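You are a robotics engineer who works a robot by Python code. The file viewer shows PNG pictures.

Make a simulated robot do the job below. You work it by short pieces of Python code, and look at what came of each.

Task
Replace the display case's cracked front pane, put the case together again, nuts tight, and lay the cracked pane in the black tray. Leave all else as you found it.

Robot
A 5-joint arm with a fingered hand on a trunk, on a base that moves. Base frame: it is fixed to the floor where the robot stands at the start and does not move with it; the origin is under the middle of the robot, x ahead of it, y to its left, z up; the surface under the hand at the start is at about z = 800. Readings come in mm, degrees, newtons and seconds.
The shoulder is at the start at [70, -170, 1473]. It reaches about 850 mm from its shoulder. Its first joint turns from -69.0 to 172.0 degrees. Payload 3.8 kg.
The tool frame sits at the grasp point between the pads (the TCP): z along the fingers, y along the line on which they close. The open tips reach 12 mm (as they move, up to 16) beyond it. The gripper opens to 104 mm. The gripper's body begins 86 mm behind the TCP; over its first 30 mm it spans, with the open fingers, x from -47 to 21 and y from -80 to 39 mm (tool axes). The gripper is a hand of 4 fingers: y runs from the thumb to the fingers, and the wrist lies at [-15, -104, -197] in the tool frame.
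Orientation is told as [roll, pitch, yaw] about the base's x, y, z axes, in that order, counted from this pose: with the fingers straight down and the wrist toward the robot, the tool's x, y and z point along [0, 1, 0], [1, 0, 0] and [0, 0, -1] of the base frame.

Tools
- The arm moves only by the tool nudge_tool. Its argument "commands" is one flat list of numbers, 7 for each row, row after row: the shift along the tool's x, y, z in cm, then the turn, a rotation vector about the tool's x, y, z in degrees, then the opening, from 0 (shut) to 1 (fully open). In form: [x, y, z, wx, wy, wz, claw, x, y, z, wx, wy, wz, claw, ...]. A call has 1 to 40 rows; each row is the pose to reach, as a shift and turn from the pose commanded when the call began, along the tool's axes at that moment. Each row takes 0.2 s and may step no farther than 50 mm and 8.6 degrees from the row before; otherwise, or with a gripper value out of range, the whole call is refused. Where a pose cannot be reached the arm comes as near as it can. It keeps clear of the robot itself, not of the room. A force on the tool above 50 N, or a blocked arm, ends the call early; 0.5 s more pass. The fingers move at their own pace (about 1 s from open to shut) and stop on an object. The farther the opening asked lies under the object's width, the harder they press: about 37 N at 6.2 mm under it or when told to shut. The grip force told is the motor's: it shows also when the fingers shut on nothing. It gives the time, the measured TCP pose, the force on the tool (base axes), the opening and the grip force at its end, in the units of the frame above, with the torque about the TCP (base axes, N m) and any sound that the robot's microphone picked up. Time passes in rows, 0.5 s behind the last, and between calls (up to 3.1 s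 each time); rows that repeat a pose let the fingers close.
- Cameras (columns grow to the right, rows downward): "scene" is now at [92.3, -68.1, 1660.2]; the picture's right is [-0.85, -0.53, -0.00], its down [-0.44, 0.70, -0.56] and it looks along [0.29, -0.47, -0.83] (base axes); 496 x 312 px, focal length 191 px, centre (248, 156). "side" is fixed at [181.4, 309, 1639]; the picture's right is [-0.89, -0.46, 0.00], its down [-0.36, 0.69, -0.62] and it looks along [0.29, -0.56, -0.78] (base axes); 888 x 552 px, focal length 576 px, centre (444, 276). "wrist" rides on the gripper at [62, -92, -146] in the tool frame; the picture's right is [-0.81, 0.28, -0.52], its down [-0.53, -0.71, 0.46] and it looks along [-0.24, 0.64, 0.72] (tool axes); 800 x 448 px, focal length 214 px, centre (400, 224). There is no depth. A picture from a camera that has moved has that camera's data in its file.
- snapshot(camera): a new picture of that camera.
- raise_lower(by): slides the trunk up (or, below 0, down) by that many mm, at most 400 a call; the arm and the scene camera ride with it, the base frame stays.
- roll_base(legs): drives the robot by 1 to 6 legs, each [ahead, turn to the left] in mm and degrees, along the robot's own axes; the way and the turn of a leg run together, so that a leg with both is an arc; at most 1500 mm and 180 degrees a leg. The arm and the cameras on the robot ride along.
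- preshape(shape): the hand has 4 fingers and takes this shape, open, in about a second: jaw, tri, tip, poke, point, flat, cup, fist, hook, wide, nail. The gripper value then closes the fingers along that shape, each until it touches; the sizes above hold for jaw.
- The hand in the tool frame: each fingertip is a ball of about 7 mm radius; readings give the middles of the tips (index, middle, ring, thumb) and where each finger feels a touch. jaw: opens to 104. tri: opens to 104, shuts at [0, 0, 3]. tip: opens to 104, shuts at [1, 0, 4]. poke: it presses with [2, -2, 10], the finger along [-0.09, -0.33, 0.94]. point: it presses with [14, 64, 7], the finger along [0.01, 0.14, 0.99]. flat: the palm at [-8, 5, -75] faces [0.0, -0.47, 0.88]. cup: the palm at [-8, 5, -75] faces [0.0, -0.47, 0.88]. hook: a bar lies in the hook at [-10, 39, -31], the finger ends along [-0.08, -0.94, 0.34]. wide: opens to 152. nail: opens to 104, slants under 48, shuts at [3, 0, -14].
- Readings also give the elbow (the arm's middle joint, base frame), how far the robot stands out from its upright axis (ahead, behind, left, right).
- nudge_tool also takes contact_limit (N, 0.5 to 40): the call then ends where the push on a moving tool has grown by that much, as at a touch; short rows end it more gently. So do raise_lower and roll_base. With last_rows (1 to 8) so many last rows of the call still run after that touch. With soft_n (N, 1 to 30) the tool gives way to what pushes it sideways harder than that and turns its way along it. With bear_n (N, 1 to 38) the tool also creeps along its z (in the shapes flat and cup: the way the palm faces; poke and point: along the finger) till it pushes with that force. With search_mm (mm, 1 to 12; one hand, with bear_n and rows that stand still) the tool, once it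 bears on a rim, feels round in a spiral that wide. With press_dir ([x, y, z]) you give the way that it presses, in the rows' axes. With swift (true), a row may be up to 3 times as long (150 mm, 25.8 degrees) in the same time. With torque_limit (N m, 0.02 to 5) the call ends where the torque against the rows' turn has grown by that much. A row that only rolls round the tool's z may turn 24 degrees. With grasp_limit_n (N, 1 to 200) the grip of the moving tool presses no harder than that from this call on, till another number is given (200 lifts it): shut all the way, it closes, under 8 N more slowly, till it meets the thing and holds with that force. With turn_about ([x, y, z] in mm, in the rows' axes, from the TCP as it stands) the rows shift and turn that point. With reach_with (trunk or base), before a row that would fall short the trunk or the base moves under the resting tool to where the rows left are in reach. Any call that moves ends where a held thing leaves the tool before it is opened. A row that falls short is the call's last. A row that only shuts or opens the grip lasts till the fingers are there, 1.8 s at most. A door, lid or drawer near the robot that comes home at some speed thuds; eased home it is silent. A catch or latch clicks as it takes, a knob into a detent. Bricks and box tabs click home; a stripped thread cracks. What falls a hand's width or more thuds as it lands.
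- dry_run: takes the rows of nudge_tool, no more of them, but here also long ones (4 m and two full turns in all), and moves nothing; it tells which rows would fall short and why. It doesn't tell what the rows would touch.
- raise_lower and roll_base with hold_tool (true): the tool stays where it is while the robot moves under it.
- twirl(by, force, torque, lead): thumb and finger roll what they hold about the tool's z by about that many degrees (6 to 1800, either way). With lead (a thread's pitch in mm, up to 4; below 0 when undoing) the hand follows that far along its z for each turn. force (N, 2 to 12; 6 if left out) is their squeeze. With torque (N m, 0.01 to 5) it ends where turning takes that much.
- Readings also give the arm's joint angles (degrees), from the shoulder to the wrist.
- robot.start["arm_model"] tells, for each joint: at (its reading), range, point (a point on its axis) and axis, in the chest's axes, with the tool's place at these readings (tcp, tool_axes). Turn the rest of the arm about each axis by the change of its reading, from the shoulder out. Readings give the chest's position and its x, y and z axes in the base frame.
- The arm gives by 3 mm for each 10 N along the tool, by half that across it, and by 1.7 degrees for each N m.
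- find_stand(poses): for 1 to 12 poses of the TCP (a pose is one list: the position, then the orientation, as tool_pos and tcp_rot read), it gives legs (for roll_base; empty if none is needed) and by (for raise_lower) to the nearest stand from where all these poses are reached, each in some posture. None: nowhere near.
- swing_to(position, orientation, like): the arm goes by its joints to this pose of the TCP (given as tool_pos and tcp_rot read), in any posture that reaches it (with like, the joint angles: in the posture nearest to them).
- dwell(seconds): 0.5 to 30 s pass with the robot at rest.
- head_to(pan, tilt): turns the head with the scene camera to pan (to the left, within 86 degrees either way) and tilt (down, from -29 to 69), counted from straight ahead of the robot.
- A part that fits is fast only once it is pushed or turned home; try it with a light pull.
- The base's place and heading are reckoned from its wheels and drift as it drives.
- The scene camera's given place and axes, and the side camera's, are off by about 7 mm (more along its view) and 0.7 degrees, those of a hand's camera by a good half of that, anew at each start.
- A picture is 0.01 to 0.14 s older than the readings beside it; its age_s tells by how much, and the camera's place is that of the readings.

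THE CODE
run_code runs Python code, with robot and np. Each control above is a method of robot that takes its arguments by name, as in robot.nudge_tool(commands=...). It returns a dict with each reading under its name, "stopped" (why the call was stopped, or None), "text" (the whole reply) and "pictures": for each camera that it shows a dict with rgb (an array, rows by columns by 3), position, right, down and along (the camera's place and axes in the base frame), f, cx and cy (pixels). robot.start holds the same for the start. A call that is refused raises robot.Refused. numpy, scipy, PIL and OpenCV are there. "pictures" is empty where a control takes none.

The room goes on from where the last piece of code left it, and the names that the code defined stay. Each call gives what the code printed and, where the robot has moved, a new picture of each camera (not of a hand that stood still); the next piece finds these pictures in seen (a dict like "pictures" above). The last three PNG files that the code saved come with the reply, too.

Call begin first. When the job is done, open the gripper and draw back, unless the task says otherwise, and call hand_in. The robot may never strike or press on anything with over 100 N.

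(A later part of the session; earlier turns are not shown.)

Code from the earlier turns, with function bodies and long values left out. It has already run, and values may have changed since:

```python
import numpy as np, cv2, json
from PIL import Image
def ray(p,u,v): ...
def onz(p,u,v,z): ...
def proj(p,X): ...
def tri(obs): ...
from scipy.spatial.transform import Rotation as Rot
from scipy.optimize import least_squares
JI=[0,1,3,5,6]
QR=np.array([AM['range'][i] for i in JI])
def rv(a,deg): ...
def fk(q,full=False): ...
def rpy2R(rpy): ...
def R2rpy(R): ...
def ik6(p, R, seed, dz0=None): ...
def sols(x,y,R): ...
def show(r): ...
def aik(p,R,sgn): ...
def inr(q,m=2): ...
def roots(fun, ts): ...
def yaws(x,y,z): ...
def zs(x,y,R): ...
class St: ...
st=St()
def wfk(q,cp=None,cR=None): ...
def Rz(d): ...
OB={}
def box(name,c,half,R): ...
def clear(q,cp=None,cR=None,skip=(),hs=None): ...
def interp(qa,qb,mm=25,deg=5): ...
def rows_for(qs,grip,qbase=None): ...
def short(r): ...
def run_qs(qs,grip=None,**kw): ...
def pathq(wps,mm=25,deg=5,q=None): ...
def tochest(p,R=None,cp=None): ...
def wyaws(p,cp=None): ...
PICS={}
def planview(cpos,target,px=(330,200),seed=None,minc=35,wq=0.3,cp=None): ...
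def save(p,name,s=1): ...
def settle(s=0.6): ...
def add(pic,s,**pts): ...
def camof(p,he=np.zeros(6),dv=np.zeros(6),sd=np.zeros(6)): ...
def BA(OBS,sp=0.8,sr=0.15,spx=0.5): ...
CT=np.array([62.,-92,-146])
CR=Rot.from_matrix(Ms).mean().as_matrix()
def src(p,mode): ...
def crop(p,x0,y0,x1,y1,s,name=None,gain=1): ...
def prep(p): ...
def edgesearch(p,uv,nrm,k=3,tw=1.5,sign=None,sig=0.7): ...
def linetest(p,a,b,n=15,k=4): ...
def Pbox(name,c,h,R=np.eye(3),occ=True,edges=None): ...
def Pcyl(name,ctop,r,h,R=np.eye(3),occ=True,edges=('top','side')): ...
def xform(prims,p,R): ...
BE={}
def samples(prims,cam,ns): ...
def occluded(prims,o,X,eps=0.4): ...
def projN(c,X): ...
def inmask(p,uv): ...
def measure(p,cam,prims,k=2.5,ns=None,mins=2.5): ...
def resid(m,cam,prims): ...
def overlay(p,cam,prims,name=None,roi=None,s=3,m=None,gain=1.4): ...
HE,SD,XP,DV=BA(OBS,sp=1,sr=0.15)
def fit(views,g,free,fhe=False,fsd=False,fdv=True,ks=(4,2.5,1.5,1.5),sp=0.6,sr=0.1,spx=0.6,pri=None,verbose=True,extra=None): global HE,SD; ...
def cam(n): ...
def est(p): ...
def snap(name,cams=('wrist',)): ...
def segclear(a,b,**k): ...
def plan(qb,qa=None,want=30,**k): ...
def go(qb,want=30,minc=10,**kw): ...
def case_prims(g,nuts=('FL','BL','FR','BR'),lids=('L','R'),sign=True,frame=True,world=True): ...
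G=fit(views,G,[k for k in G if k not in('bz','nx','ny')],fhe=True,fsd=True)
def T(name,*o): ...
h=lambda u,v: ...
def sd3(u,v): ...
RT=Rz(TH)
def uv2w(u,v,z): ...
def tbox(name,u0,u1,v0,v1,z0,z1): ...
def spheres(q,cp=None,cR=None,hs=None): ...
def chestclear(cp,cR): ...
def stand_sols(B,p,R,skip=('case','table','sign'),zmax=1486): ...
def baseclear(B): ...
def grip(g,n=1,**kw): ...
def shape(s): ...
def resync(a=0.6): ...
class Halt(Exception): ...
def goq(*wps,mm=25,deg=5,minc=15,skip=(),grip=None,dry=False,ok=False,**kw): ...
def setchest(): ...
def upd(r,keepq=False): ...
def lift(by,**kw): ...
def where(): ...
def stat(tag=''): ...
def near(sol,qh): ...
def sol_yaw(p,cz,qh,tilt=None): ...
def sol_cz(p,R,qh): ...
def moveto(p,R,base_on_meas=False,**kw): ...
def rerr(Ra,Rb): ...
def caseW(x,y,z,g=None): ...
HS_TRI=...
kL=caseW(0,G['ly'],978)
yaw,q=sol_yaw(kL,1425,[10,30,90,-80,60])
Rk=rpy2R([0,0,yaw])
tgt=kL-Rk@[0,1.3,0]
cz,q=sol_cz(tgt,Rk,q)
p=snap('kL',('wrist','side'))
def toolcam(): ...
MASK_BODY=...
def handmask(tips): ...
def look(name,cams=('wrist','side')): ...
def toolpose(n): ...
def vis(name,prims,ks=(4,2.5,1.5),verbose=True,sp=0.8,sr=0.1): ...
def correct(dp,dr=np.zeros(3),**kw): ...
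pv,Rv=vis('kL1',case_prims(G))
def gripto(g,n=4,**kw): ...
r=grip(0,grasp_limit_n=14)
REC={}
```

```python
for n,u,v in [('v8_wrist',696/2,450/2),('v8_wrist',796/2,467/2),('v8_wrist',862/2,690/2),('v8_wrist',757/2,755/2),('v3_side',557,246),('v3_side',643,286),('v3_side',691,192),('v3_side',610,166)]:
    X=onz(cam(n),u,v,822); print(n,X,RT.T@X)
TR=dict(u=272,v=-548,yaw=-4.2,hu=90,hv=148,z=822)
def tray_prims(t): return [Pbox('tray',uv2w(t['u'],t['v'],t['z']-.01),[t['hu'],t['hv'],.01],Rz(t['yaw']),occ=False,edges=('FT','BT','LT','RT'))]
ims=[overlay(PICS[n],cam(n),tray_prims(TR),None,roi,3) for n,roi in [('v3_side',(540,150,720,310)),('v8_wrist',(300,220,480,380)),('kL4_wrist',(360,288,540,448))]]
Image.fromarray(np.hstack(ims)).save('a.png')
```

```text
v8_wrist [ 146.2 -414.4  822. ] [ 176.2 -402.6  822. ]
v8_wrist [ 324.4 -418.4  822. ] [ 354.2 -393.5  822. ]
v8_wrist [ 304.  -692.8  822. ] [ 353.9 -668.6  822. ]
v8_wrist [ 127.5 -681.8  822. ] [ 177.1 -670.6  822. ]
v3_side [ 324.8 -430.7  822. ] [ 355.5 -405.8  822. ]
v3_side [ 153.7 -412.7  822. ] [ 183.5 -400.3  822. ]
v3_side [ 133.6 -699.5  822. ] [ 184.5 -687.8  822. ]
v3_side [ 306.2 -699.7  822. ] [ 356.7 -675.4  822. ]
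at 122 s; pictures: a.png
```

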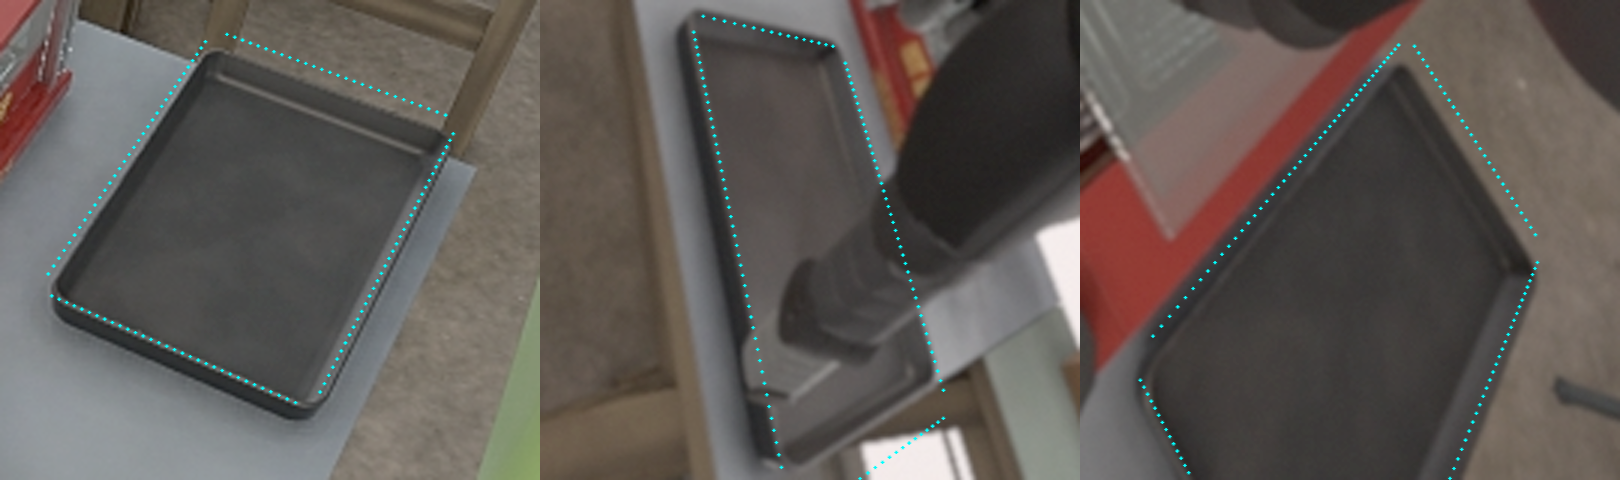

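```python
def sil_edges(b,c):
    o=b['R'].T@(c['position']-b['c']); out=[]
    for e,(ax,i,si,j,sj) in BE.items():
        if (o[i]*si>b['h'][i])!=(o[j]*sj>b['h'][j]) and ax!=2: out.append(e)
    return tuple(out)
TR=dict(u=269,v=-539,yaw=-5.5,hu=91,hv=142,z=824)
def tray_box(t): return Pbox('tray',uv2w(t['u'],t['v'],(t['z']+804)/2),[t['hu'],t['hv'],(t['z']-804)/2],Rz(t['yaw']))
def mk(n):
    e=sil_edges(tray_box(TR),cam(n))
    def f(t):
        b=tray_box(t); b['edges']=e; return [b]
    return f
vs=['v3_side','v8_wrist','kL4_wrist','v1_wrist','v4_wrist','v0_wrist','v2_wrist','s0_wrist']
TR=fit({n:mk(n) for n in vs},TR,list(TR),fdv=False,ks=(6,4,3,2,1.5))
ims=[overlay(PICS[n],cam(n),mk(n)(TR),None,roi,3) for n,roi in [('v3_side',(540,150,720,310)),('v8_wrist',(300,220,480,380)),('kL4_wrist',(360,288,540,448))]]
Image.fromarray(np.hstack(ims)).save('a.png')
```

```text
u=267.15(0.10) v=-535.28(0.13) yaw=-3.82(0.06) hu=88.34(0.13) hv=136.84(0.16) z=827.15(0.30)
   v3_side 62 / 62 med 0.51 
   v8_wrist 50 / 50 med 0.75 
   kL4_wrist 33 / 53 med 0.19 
   v1_wrist 49 / 49 med 0.20 
   v4_wrist 39 / 39 med 0.17 
   v0_wrist 27 / 48 med 0.89 
   v2_wrist 25 / 31 med 0.29 
   s0_wrist 48 / 48 med 0.17
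at 122 s; pictures: a.png
```

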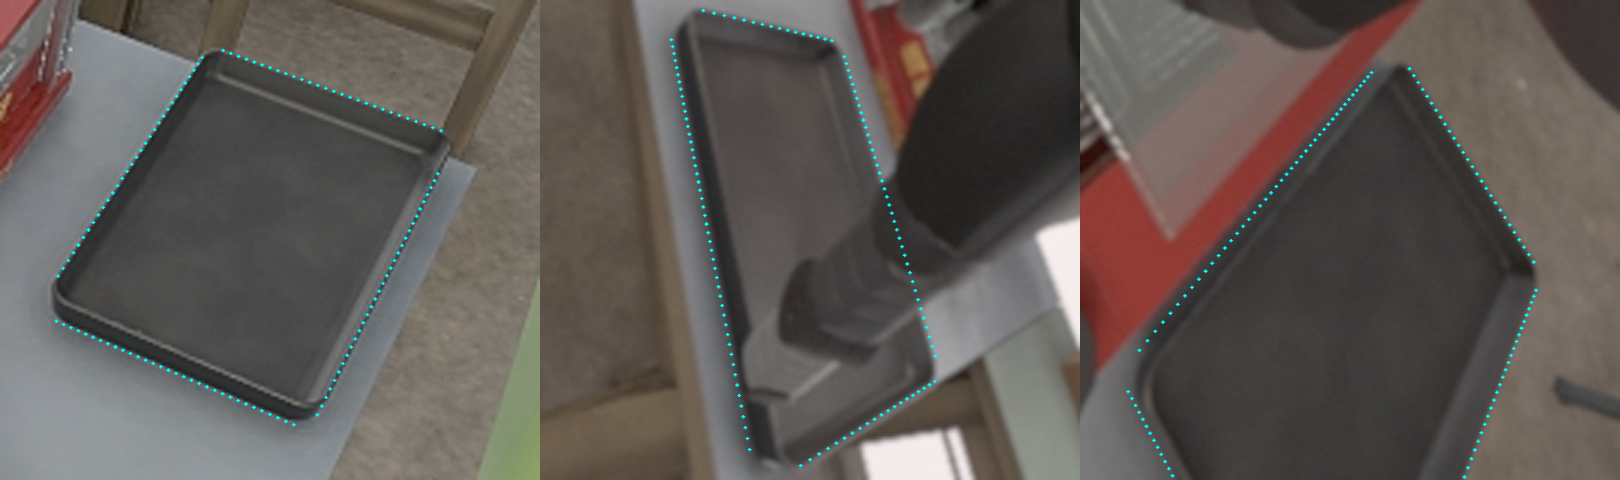

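```python
tbox('tray',179,356,-673,-398,803,828)
def optpath(qa,qb,N=8,want=30,wt=0.5,skip=(),init=None,Rheld=np.array([0,0,1.]),cp=None):
    qa=np.array(qa,float);qb=np.array(qb,float)
    ca=clear(qa,cp,skip=skip)[0];cb=clear(qb,cp,skip=skip)[0]
    ts=np.linspace(0,1,N+1); need=np.minimum(want,np.minimum(ca+ts*N*12,cb+(1-ts)*N*12))
    x0=np.array([qa+(qb-qa)*t for t in ts[1:-1]]) if init is None else np.array(init)
    def f(x):
        Q=np.vstack([qa,x.reshape(-1,5),qb]); res=[np.diff(Q,axis=0).ravel()*0.15,np.diff(Q,2,axis=0).ravel()*0.2]; Pp=[]
        for i in range(N+1):
            p,R=fk(Q[i]); Pp.append(p)
            if 0<i<N: res.append(np.r_[(R@Rheld)[:2]*57.3*wt,max(0,need[i]-clear(Q[i],cp,skip=skip)[0])*1.0])
        res.append(np.diff(Pp,axis=0).ravel()*0.03)
        return np.concatenate(res)
    lo=np.tile(QR[:,0]+[4,19,4,3,4],N-1);hi=np.tile(QR[:,1]-[4,4,4,3,4],N-1)
    s=least_squares(f,np.clip(x0.ravel(),lo+.01,hi-.01),bounds=(lo,hi),diff_step=None,max_nfev=40,x_scale=5.)
    Q=list(s.x.reshape(-1,5))+[qb]; qs=pathq(Q,15,3,qa)
    tl=max(np.degrees(np.arccos(np.clip(-(fk(q)[1]@Rheld)[2],-1,1))) for q in qs)
    print('path: rows',len(qs),'max tilt %.1f'%tl,'clear',min(clear(q,cp,skip=skip) for q in qs))
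    return Q
def follow(Q,mm=20,deg=4,chunk=8,minc=8,skip=(),**kw):
    qs=pathq(Q,mm,deg); c=min(clear(q,skip=skip) for q in qs)
    if c[0]<minc: raise Halt(f'clearance {c}')
    n=int(np.ceil(len(qs)/chunk))
    for part in np.array_split(np.array(qs),n):
        r=run_qs(list(part),**kw)
        if r['stopped'] or 'out of reach' in r['text']: raise Halt('move ended early')
        resync(0.3)
def rectpts(c,h,R,step=25,r=4):
    out=[]
    for s_ in(-1,1):
        for t in np.linspace(-1,1,int(2*h[0]/step)+2): out.append((tuple(c+R@[t*h[0],s_*h[1],0]),r))
        for t in np.linspace(-1,1,int(2*h[1]/step)+2)[1:-1]: out.append((tuple(c+R@[s_*h[0],t*h[1],0]),r))
    return out
pg,Rg=REC['lidL_grasp']['pose']
lidR_t=Rg.T@Rz(G['yaw'])
st.hs=HS_TRI+rectpts(np.array([0,1.3,18]),[55.5,50.5],lidR_t)
yawg=R2rpy(Rg)[2]
pl=uv2w(267,-474,828); Rl=rpy2R([0,0,yawg+90])
print([(round(pl[2]-z),np.round(q)) for z,q in zs(pl[0],pl[1],Rl)],[(round(pl[2]-z),np.round(q)) for z,q in zs(pl[0],pl[1],rpy2R([0,0,yawg]))])
cz,ql=sol_cz(pl,Rl,[-55,70,100,0,45]); print(cz,ql,clear(ql,np.array([0,0,cz]),skip=('tray','table')))
Q=optpath(st.q,ql)
for q in Q: print(q,wfk(q)[0],R2rpy(wfk(q)[1]),clear(q))
```

```text
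[(1336, array([-61.,  78.,  84.,  23.,  53.]))] [(1348, array([-49.,  60., 109., -56., 109.]))]
1336.187530768335 [-60.5  77.5  84.5  23.   53. ] (94.5, 'case', 'hand3')
path: rows 41 max tilt 1.4 clear (-57.7, 'case', 'hand15')
[ -2.7  33.2  95.1 -73.4  63.9] [ 441.3 -438.   988. ] [ -0.1  -0.4 -56.7] (-17.5, 'case', 'hand22')
[-13.6  35.1  96.  -62.2  65.9] [ 388.4 -438.1  946.4] [ -0.1  -0.6 -51.2] (-57.7, 'case', 'hand15')
[-24.3  38.4  96.5 -49.8  67.2] [ 335.5 -442.7  920.8] [ -0.1  -0.9 -43.9] (-11.1, 'case', 'hand15')
[-34.3  43.7  96.2 -36.3  67.4] [ 289.7 -451.2  911.8] [ -0.2  -1.1 -33.9] (29.3, 'case', 'hand15')
[-43.1  50.7  95.  -21.8  66.2] [ 256.7 -461.6  917. ] [ -0.3  -1.  -21. ] (58.7, 'case', 'hand15')
[-50.2  59.1  92.5  -6.8  63.3] [ 238.1 -472.1  932. ] [-0.4 -0.7 -5.6] (78.3, 'case', 'hand15')
[-55.8  68.2  88.9   8.2  58.7] [ 231.3 -482.5  953.2] [-0.4 -0.3 11.4] (92.6, 'case', 'hand15')
[-60.5  77.5  84.5  23.   53. ] [ 231.6 -492.4  978.3] [-0.   0.  29.1] (99.5, 'case', 'hand3')
at 122 s; pictures: none, as the robot has not moved
```

```python
def clear(q,cp=None,cR=None,skip=(),hs=None):
    cp=st.cp if cp is None else cp; cR=st.cR if cR is None else cR; hs=hs or st.hs
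    p,R,pts=fk(q,True); t=np.linspace(0,1,9)[:,None]
    Cc=np.vstack([p+np.array([c for c,_ in hs])@R.T,pts[2]*(1-t)+pts[3]*t,pts[1]*(1-t)+pts[2]*t]); rr=np.r_[[r_ for _,r_ in hs],54,54,[44]*7,[62]*9]
    best=(1e9,)
    # own chest
    n=len(hs)+9; d=np.abs(Cc[:n]-[-30,0,-120])-[165,125,220]; dd=np.linalg.norm(np.maximum(d,0),axis=1)+np.minimum(d.max(1),0)-rr[:n]; dd[len(hs):len(hs)+4]+=60
    if 'self' not in skip: best=(float(dd.min()),'self',int(dd.argmin()))
    Cc=cp+Cc@cR.T
    for k,(c,h_,R) in OB.items():
        if k in skip: continue
        d=np.abs((Cc-c)@R)-h_; dd=np.linalg.norm(np.maximum(d,0),axis=1)+np.minimum(d.max(1),0)-rr
        i=dd.argmin()
        if dd[i]<best[0]: best=(float(dd[i]),k,f'hand{i}' if i<len(hs) else 'fore' if i<len(hs)+9 else 'upper')
    return best
Rl=rpy2R([0,0,yawg]); pl=uv2w(267,-472,828)
cz,ql=sol_cz(pl,Rl,[-49,60,109,-56,109]); print(cz,ql,clear(ql,np.array([0,0,cz]),skip=('tray','table')))
Q=optpath(st.q,ql,N=10)
for q in Q: print(q,wfk(q)[0],R2rpy(wfk(q)[1]),clear(q))
```

```text
1345.746618942861 [-49.2  60.3 109.5 -56.7 109.5] (101.709408269271, 'case', 'hand15')
path: rows 24 max tilt 2.3 clear (14.175095739630663, 'case', 'hand25')
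[  3.8  33.1  99.  -85.8  65. ] [ 463.4 -431.9 1038.9] [ -0.   -0.  -62.1] (33.77297388409443, 'case', 'hand20')
[ -1.1  34.2 104.2 -87.5  68.6] [ 437.3 -423.5 1036.2] [ -0.   -0.1 -63.1] (31.091489567990493, 'case', 'hand21')
[ -6.5  35.6 109.6 -88.6  72.5] [ 409.9 -415.9 1035.3] [  0.   -0.4 -63.6] (29.987869037994415, 'case', 'hand22')
[-12.7  37.9 114.8 -88.3  76.7] [ 381.9 -410.8 1035.2] [  0.3  -1.1 -63.4] (29.946809368563024, 'case', 'hand23')
[-19.5  41.1 118.9 -85.7  81.8] [ 356.4 -409.6 1033.7] [  1.1  -2.  -62.4] (29.822421619069246, 'case', 'hand25')
[-28.2  43.3 117.9 -80.3  87.3] [ 307.5 -417.  1001. ] [ -0.7  -0.2 -63.1] (29.91475128854306, 'case', 'hand25')
[-34.   46.7 115.8 -73.8  93. ] [ 283.5 -433.1  984.8] [ -0.2  -0.1 -63.3] (52.4017858174455, 'case', 'hand25')
[-39.3  50.7 113.5 -67.6  98.5] [ 263.  -452.3  974.7] [  0.1  -0.3 -62.8] (71.74059916421268, 'case', 'hand25')
[-44.4  55.3 111.5 -62.  104. ] [ 245.6 -471.8  970. ] [  0.1  -0.3 -62. ] (88.29042573455874, 'case', 'hand25')
[-49.2  60.3 109.5 -56.7 109.5] [ 231.8 -490.5  968.8] [ -0.   -0.  -60.9] (101.709408269271, 'case', 'hand15')
at 122 s; pictures: none, as the robot has not moved
```

```python
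follow(Q); settle(); stat()
lift(cz+25-st.cz); settle(); stat(); p=look('lp')
overlay(p,cam('lp_wrist'),mk('lp_wrist')(TR),'a.png',(150,60,600,448),3)
```

```text
t 128.3 pos [ 232.1 -491.1  968.5] rot [0.0, -0.2, -61.2] F [-0.27, -0.04, -1.16] M [0.04, -0.02, -0.01] w 13.2 gf 14.1 | cmd [ 231.8 -490.5  969.2] [  0.  -0. -61.] dq [-0.   0.1  0.2 -0.3  0.2] cz 1486.4/1487.1 ['touch: [[5.2, 11.1, 4.4], [-5.1, 10.4, 3.8], -, [-0.2, -9.3, 3.5]]']
 t 130.8 pos [ 230.2 -490.   854.6] rot [0.0, -0.1, -61.2] F [0.11, 0.24, -0.88] M [0.02, -0.04, 0.0] w 13.1 gf 14.4 | cmd [ 231.8 -490.5  854.3] [  0.  -0. -61.] dq [-0.3  0.3  0.3 -0.3  0.6] cz 1371.6/1370.0 ['touch: [[6.4, 10.2, 4.7], [-5.9, 9.7, 3.4], -, [-0.2, -8.9, 3.4]]']
at 131 s; pictures: scene, wrist, side, a.png
```

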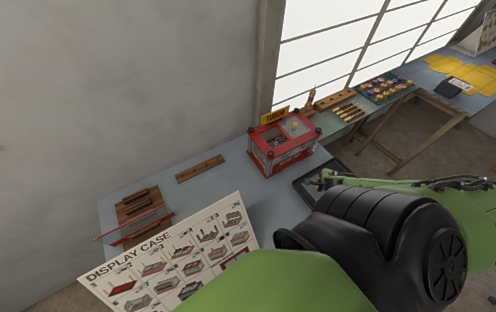

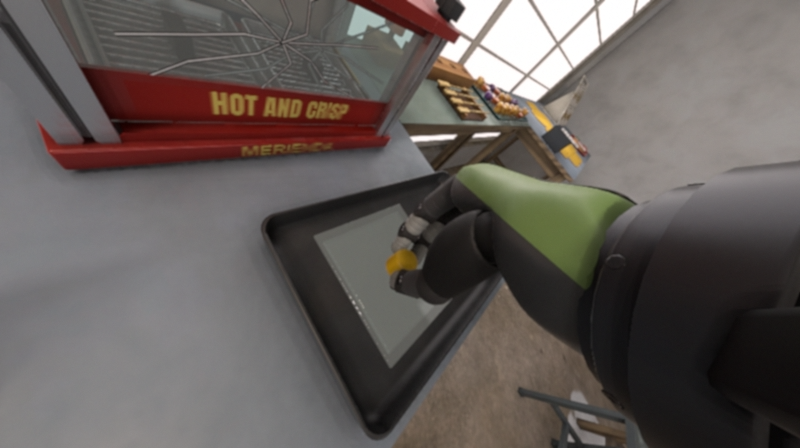

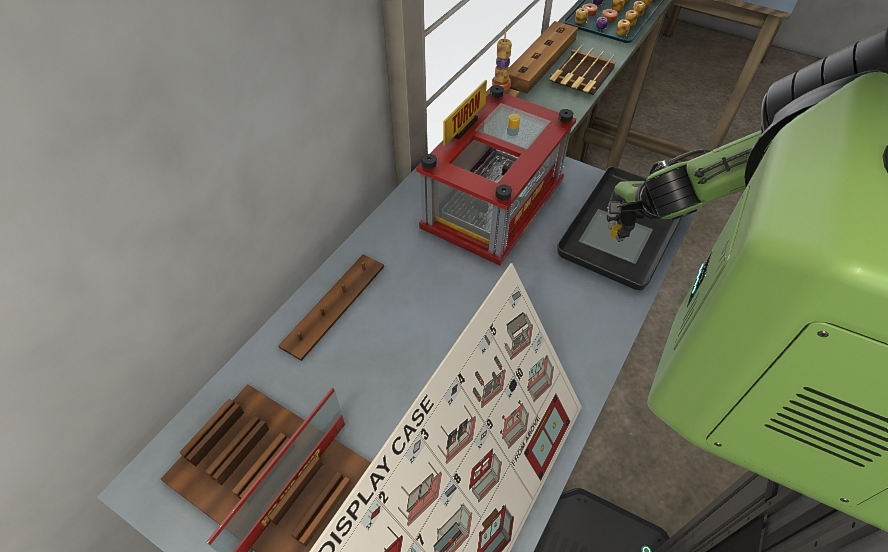

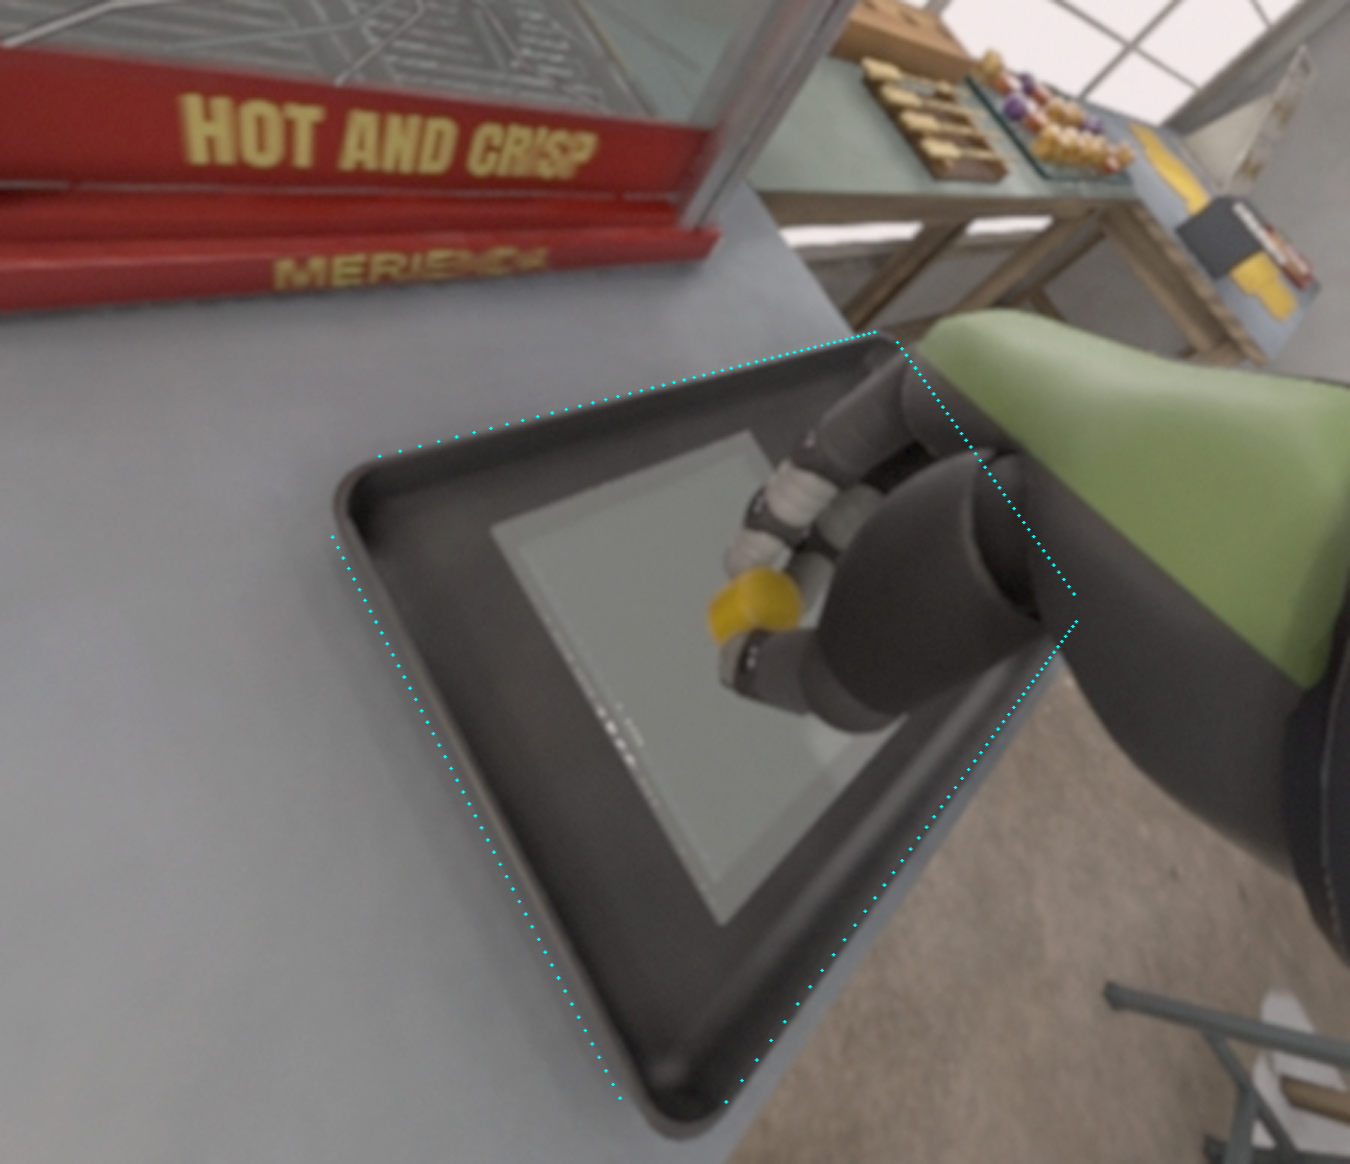

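```python
def force(s=0.6):
    r=settle(s); return np.array(r['mean force'])
def touchdown(maxd,step=1.5,thr=1.5,F0=None,verbose=True,lat=4):
    F0=force() if F0 is None else F0; d=0; log=[]
    while d<maxd-1e-6:
        s_=min(step,maxd-d); r=lift(-s_); d+=s_; F=force()-F0; log.append((round(d,1),round(st.p[2],1),np.round(F,1).tolist()))
        if F[2]>thr or np.hypot(F[0],F[1])>lat or r['stopped']: break
    if verbose: print('touchdown',log)
    return d,F
F0=force(); lift(-16,contact_limit=3); stat()
d,F=touchdown(20,1.5,1.5,F0); stat(); look('lp2')
```

```text
t 133.0 pos [ 231.6 -489.9  837.6] rot [0.0, -0.1, -61.2] F [-0.8, -0.4, -0.9] M [0.0, 0.02, 0.01] w 13.0 gf 14.4 | cmd [ 231.8 -490.5  838.3] [  0.  -0. -61.] dq [ 0.4 -0.6 -0.3 -0.1 -0.6] cz 1355.6/1358.0 ['touch: [[6.5, 10.0, 4.1], [-5.8, 10.8, 4.0], -, [0.3, -9.1, 2.4]]']
touchdown [(1.5, np.float64(837.5), [-0.4, 0.1, 0.3]), (3.0, np.float64(833.6), [-0.1, 0.3, 0.2]), (4.5, np.float64(833.7), [0.0, -0.0, -0.2]), (6.0, np.float64(831.5), [-0.5, 0.6, 0.3]), (7.5, np.float64(830.5), [0.1, 0.4, -0.1]), (9.0, np.float64(828.8), [-0.2, 0.2, 0.1]), (10.5, np.float64(828.1), [-0.4, 0.0, 0.4]), (12.0, np.float64(827.4), [-0.1, 0.0, 1.8])]
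 t 142.4 pos [ 232.2 -490.6  827.4] rot [0.0, 0.0, -61.1] F [0.11, -0.16, 0.69] M [-0.05, -0.02, -0.01] w 12.9 gf 14.0 | cmd [ 231.8 -490.5  826.3] [  0.  -0. -61.] dq [ 0.6 -0.7 -0.3 -0.1 -0.7] cz 1343.6/1346.5 ['touch: [[7.0, 10.8, 3.8], [-6.1, 10.2, 4.7], -, [-0.5, -8.9, 3.3]]']
at 142 s; pictures: scene, wrist, side
```

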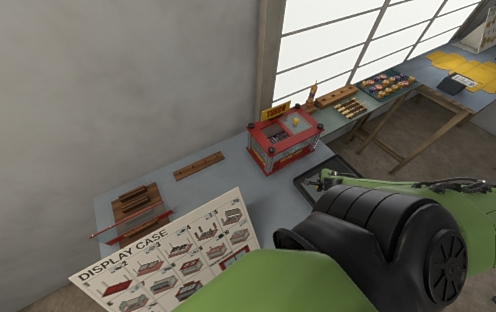

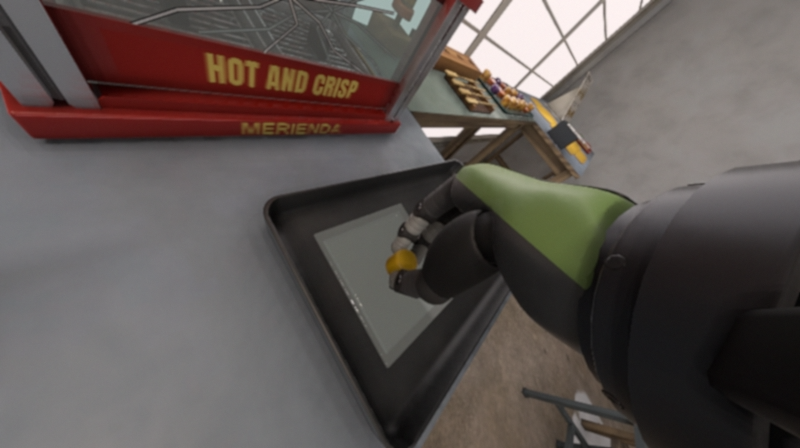

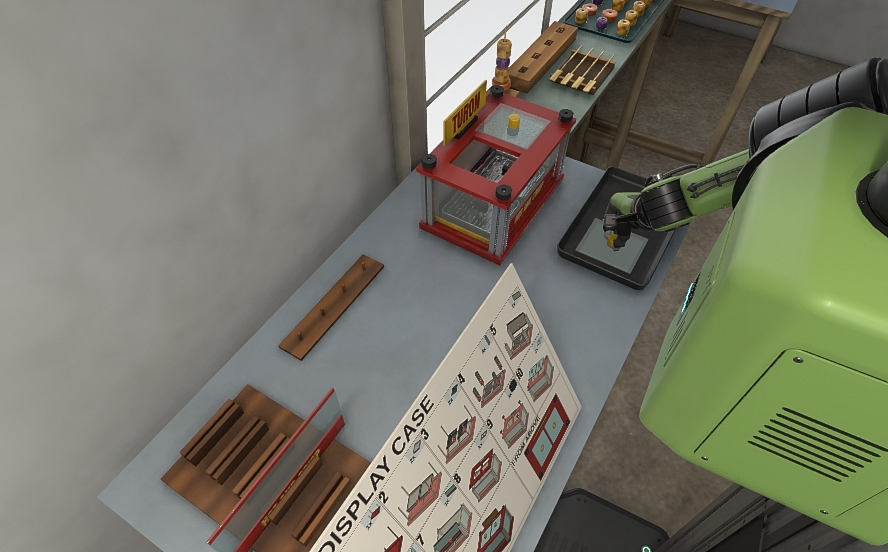

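```python
REC['lidL_park']=dict(q=st.q.copy(),cz=st.cz,pose=where())
def release(g=0.45):
    w=st.r['width']/104
    st.grip=g; r=robot.nudge_tool(commands=sum([[0,0,0,0,0,0,float(x)] for x in np.linspace(w+0.06,g,4)],[])); upd(r,True); settle()
release(); stat(); look('lp3'); st.hs=HS_TRI
lift(25); lift(1486.6-st.cz); settle(); resync(0.5); stat(); look('lp4')
kR=caseW(0,-G['ly'],978)
for cz_ in (1425,1440): print(sol_yaw(kR,cz_,[10,35,80,-80,70]))
pr=uv2w(267,-598,828)
for yw in (-70,-75,-80,-85,-90): print(yw,[(round(pr[2]-z),np.round(q)) for z,q in zs(pr[0],pr[1],rpy2R([0,0,yw]))])
crop(PICS['lp3_wrist'],0,0,520,448,2,'a.png',1.5)
```

```text
t 145.2 pos [ 231.8 -490.4  827. ] rot [0.0, 0.0, -61.1] F [-0.2, -0.11, 0.01] M [0.02, 0.0, 0.07] w 45.5 gf 0.0 | cmd [ 231.8 -490.5  826.3] [  0.  -0. -61.] dq [ 0.5 -0.8 -0.4  0.  -0.8] cz 1343.6/1346.5 []
 t 148.6 pos [ 230.8 -491.2  968.8] rot [0.1, -0.1, -61.1] F [0.09, -0.24, -0.33] M [-0.02, 0.01, 0.0] w 45.5 gf 0.0 | cmd [ 231.5 -490.4  969.8] [ -0.   -0.1 -61.1] dq [-0.1  0.1  0.1 -0.1  0.2] cz 1486.6/1486.5 []
(-85.51103951963405, array([ 18.4,  37.8,  72. , -84. ,  75.3]))
(-82.92845803823951, array([ 17.5,  37.3,  70.4, -80.1,  73.8]))
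-70 [(1523, array([ -4.,  36.,  28., -13.,  76.]))]
-75 [(1509, array([ -9.,  37.,  39., -23.,  84.]))]
-80 [(1503, array([-10.,  38.,  43., -29.,  88.]))]
-85 [(1500, array([-10.,  38.,  44., -33.,  92.]))]
-90 [(1499, array([ -8.,  37.,  44., -37.,  95.]))]
at 149 s; pictures: scene, wrist, side, a.png
```

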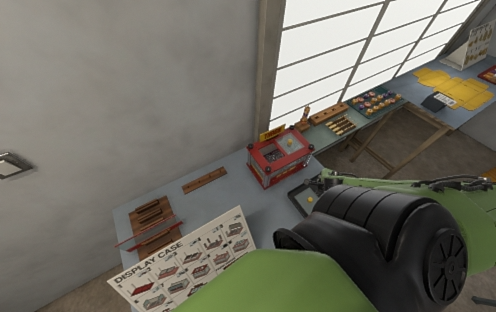

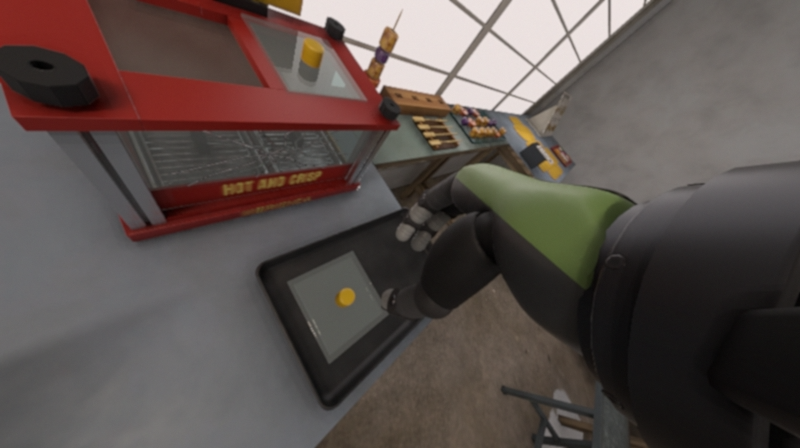

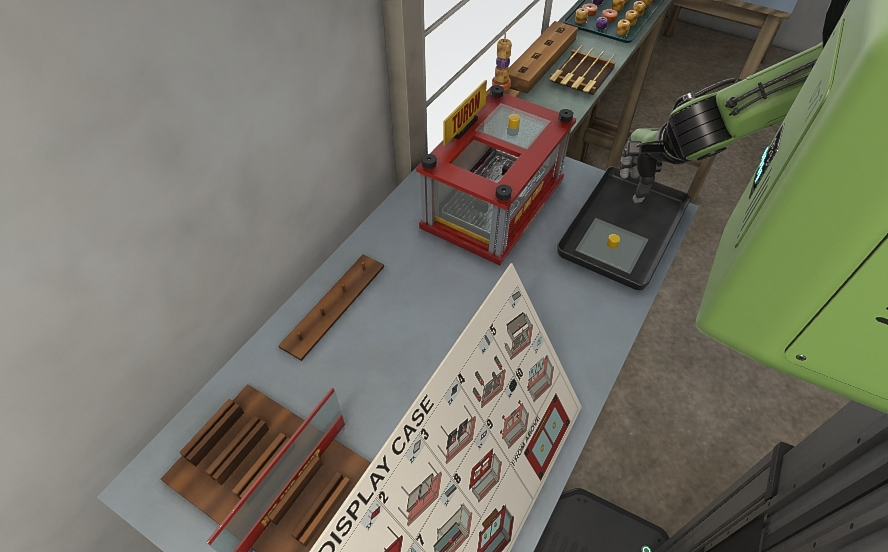

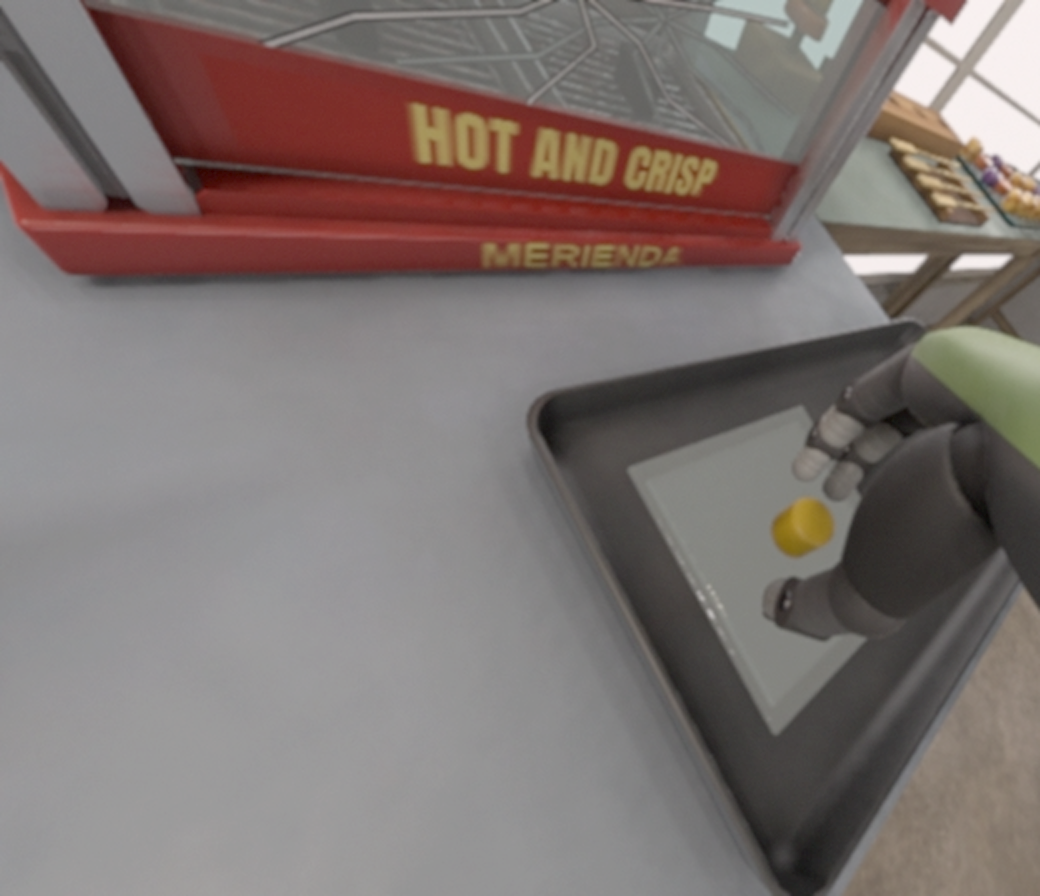

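```python
def approach(tgt,R,prims,qh,hover=27,name='ap',skip=()):
    cz,q=sol_cz(tgt,R,qh); print('cz',cz,q,clear(q,np.array([st.B[0],st.B[1],cz]),skip=('case','table','tray')+tuple(skip)))
    follow(optpath(st.q,q)); 
    lift(cz+hover-st.cz); settle()
    for i in range(3):
        pv,Rv=vis(name,prims); e=(tgt-pv); print('err',e,rerr(R,Rv))
        if np.hypot(e[0],e[1])<0.7: break
        correct(e*[1,1,0]); settle()
    return pv,Rv
yaw,q=sol_yaw(kR,1425,[10,35,80,-80,70]); Rk=rpy2R([0,0,yaw]); tgt=kR-Rk@[0,1.3,0]
pv,Rv=approach(tgt,Rk,case_prims(G,lids='R'),q,name='kR')
lift(tgt[2]-pv[2],contact_limit=4); settle(); stat()
pv,Rv=vis('kR1',case_prims(G,lids='R')); print(pv-tgt,rerr(Rv,Rk))
gripto(0.3,2); r=grip(0,grasp_limit_n=14); settle(); stat()
REC['lidR_grasp']=dict(q=st.q.copy(),cz=st.cz,pose=vis('kR2',case_prims(G,lids='R')))
crop(PICS['kR2_wrist'],280,170,480,370,5,'a.png',1.5)
```

```text
cz 1424.0184520246871 [ 18.3  37.8  72.5 -84.3  75.3] (50.25433877991405, 'sign', 'hand0')
path: rows 24 max tilt 6.7 clear (17.50438063933874, 'case', 'hand0')

   kR_wrist 173 / 178 med 0.35 [0.99, 0.33, 0.36, 0.11, -0.02, -0.05]
err [ -1.4  -0.2 -28.3] [-0.1 -0.1 -0.3]

   kR_wrist 171 / 178 med 0.32 [0.73, -0.54, 0.38, 0.1, -0.03, -0.04]
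err [ -0.5   0.7 -28.6] [ 0.  -0.1 -0.2]

   kR_wrist 169 / 178 med 0.23 [0.87, 0.28, 0.18, 0.11, 0.05, -0.06]
err [  0.4   0.5 -28.3] [ 0.  -0.2 -0.1]
 t 161.7 pos [ 480.3 -549.4  977.3] rot [-0.1, 0.0, -85.2] F [-0.05, -0.29, 0.44] M [0.04, -0.01, 0.01] w 45.5 gf 0.1 | cmd [ 480.2 -549.5  976.8] [ -0.   -0.1 -85.4] dq [ 0.  -0.1  0.   0.1 -0.2] cz 1424.6/1426.3 []

   kR1_wrist 146 / 154 med 0.25 [0.83, -0.57, 0.62, 0.14, 0.13, -0.03]
[-0.2 -0.   0.2] [0.1 0.2 0.3]
 t 165.2 pos [ 480.1 -549.6  977.2] rot [-0.2, 0.0, -85.2] F [0.03, 0.16, -0.2] M [-0.01, 0.01, -0.03] w 17.0 gf 13.9 | cmd [ 480.2 -549.5  976.8] [ -0.   -0.1 -85.4] dq [-0.1  0.   0.   0.1 -0.2] cz 1424.6/1426.3 ['touch: [[5.8, 10.9, 4.0], [-5.8, 10.4, 5.9], -, [1.3, -9.3, 2.3]]']

   kR2_wrist 129 / 135 med 0.26 [0.79, 0.45, 1.05, 0.07, 0.07, -0.03]
at 165 s; pictures: scene, wrist, side, a.png
```

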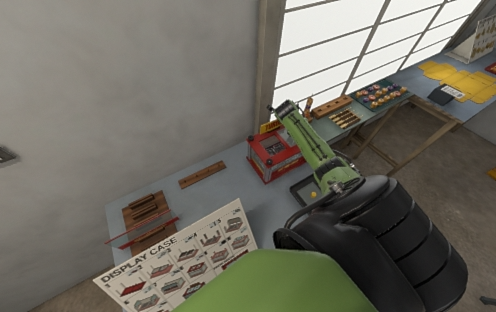

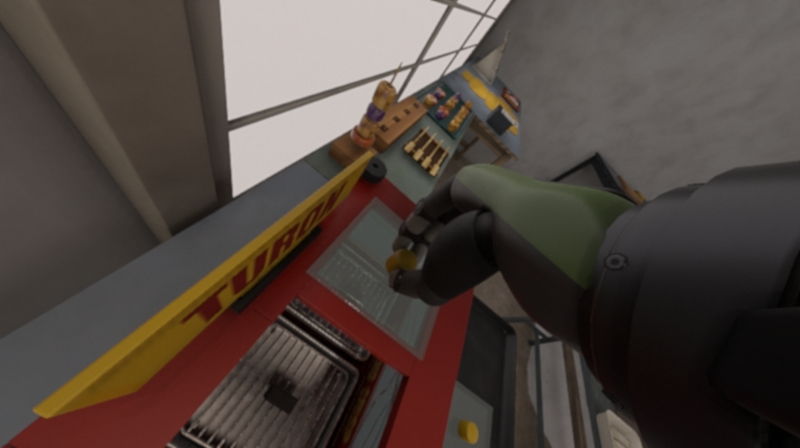

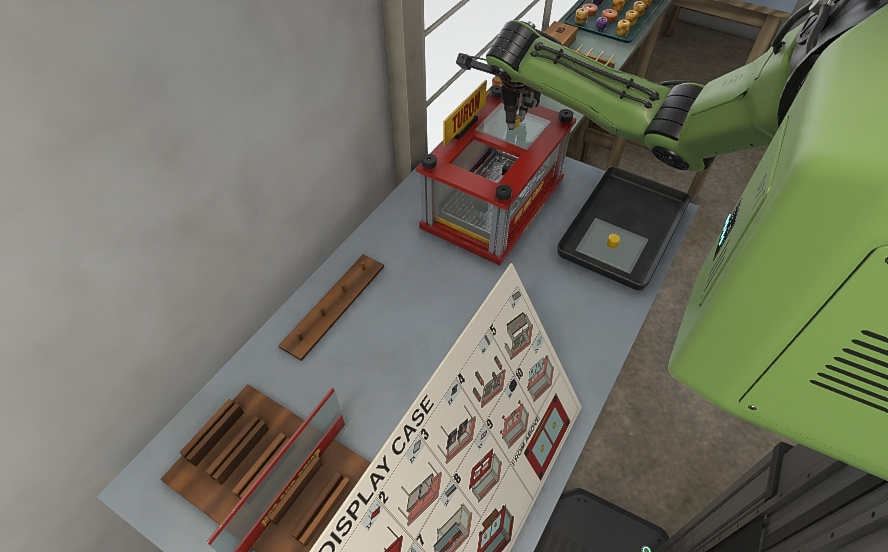

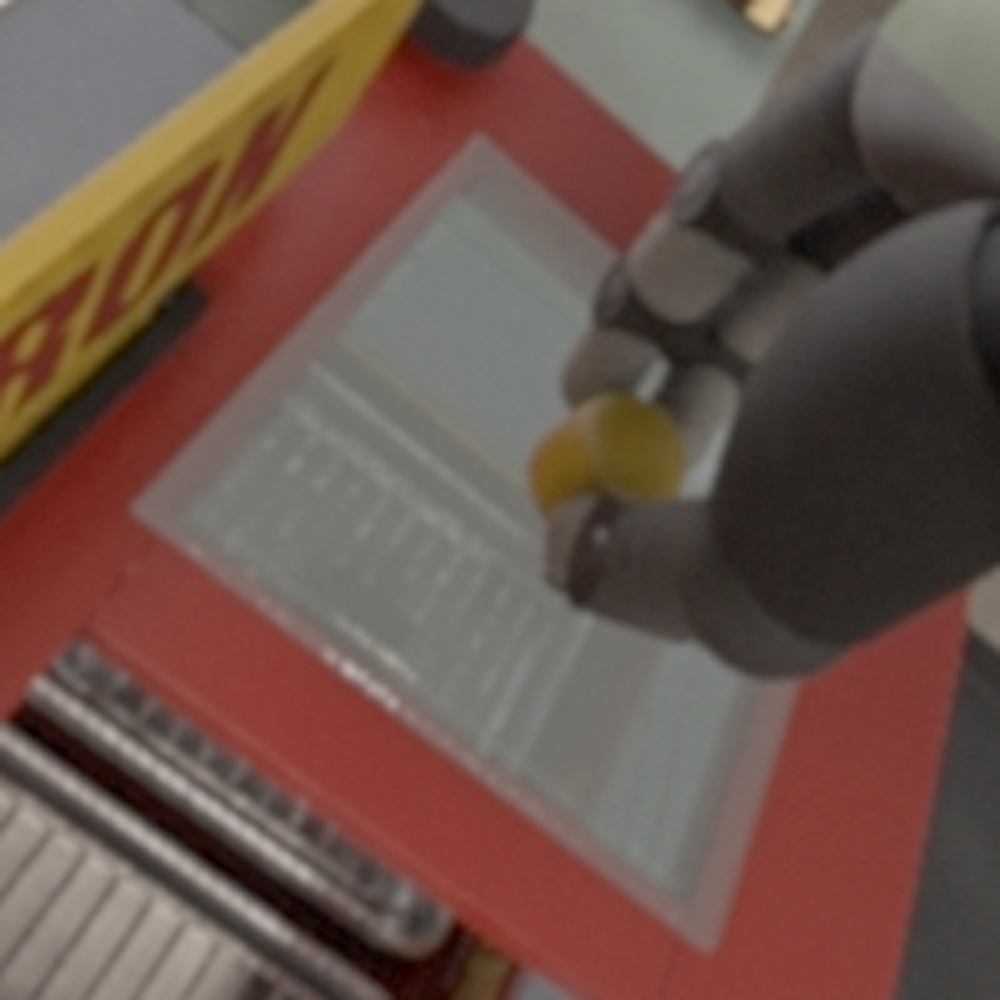

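```python
lift(15,contact_limit=6); lift(1486.6-st.cz); settle(); stat(); look('kR4')
pg,Rg=REC['lidR_grasp']['pose']; yawg=R2rpy(Rg)[2]
st.hs=HS_TRI+rectpts(np.array([0,1.3,18]),[55.5,50.5],Rg.T@Rz(G['yaw']))
Rl=rpy2R([0,0,yawg+90]); pl=uv2w(267,-598,828)
cz,ql=sol_cz(pl,Rl,[-53,70,70,20,70]); print(cz,ql,clear(ql,np.array([0,0,cz]),skip=('tray','table')))
Q=optpath(st.q,ql,N=14,wt=0.3)
for q in Q: print(q,wfk(q)[0],R2rpy(wfk(q)[1]),clear(q))
```

```text
t 168.6 pos [ 480.8 -549.8 1040. ] rot [-0.2, -0.1, -85.3] F [-0.25, -0.01, -1.06] M [0.01, 0.02, -0.02] w 17.0 gf 13.9 | cmd [ 480.2 -549.5 1038.8] [ -0.   -0.1 -85.4] dq [ 0.   0.   0.3 -0.3 -0.2] cz 1486.6/1486.8 ['touch: [[5.6, 11.2, 3.4], [-5.3, 9.8, 5.1], -, [0.5, -9.4, 1.7]]']
1325.299947628689 [-53.9  73.8  64.1  28.8  70. ] (92.7513253239289, 'case', 'hand3')
path: rows 52 max tilt 19.4 clear (-10.931193696971974, 'case', 'hand25')
[ 14.4  39.8  72.2 -77.8  74.8] [ 470.6 -571.8 1030. ] [  0.4  -3.1 -81.9] (21.41842769124984, 'sign', 'hand28')
[ 11.7  42.9  72.4 -72.   74.4] [ 467.3 -599.6 1038.6] [  1.3  -7.3 -78.5] (25.215250996342284, 'sign', 'hand29')
[  7.8  46.6  72.9 -66.6  74.6] [ 454.2 -629.9 1047.1] [  0.6 -11.6 -75.1] (30.231405376300813, 'case', 'hand20')
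[  2.7  50.4  72.3 -58.7  74.9] [ 438.9 -659.2 1049.9] [ -0.7 -15.6 -69.8] (31.17963190909653, 'case', 'hand20')
[ -3.2  54.6  70.4 -49.4  74.2] [ 416.7 -690.8 1050.4] [ -4.4 -18.9 -62.5] (29.11117458422018, 'case', 'hand25')
[-15.4  51.6  65.7 -39.6  72.5] [ 312.5 -678.1  951.2] [-12.  -10.8 -55.9] (29.64870981497669, 'case', 'hand28')
[-20.3  48.   65.7 -30.5  73.9] [ 287.8 -634.9  904.4] [ -6.9  -7.1 -52.3] (29.14737954830018, 'case', 'hand26')
[-26.7  48.7  66.9 -21.   77.2] [ 265.9 -615.   893.4] [ -2.4  -5.8 -47.5] (37.062750185849495, 'tray', 'hand25')
[-33.3  51.3  67.5 -12.4  79. ] [ 238.8 -610.   895.9] [ -0.7  -4.5 -41.5] (41.88558944767442, 'tray', 'hand20')
[-39.1  55.3  67.8  -4.1  79.2] [ 222.1 -612.1  909.4] [ -0.3  -3.5 -33.8] (56.056703808449925, 'tray', 'hand20')
[-43.7  59.5  67.4   4.   78.1] [ 214.3 -614.4  926.3] [ -0.2  -2.5 -25.3] (73.7689654125968, 'tray', 'hand20')
[-47.8  64.1  66.7  12.3  76. ] [ 211.4 -615.8  945.7] [ -0.2  -1.5 -15.7] (94.19258773179172, 'tray', 'hand20')
[-51.1  68.9  65.6  20.6  73.2] [ 215.2 -616.5  967.1] [-0.2 -0.6 -5.5] (104.12542867077363, 'case', 'hand15')
[-53.9  73.8  64.1  28.8  70. ] [ 222.5 -616.1  989.4] [-0.  -0.   4.7] (101.37235603880865, 'case', 'hand3')
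at 169 s; pictures: scene, wrist, side
```

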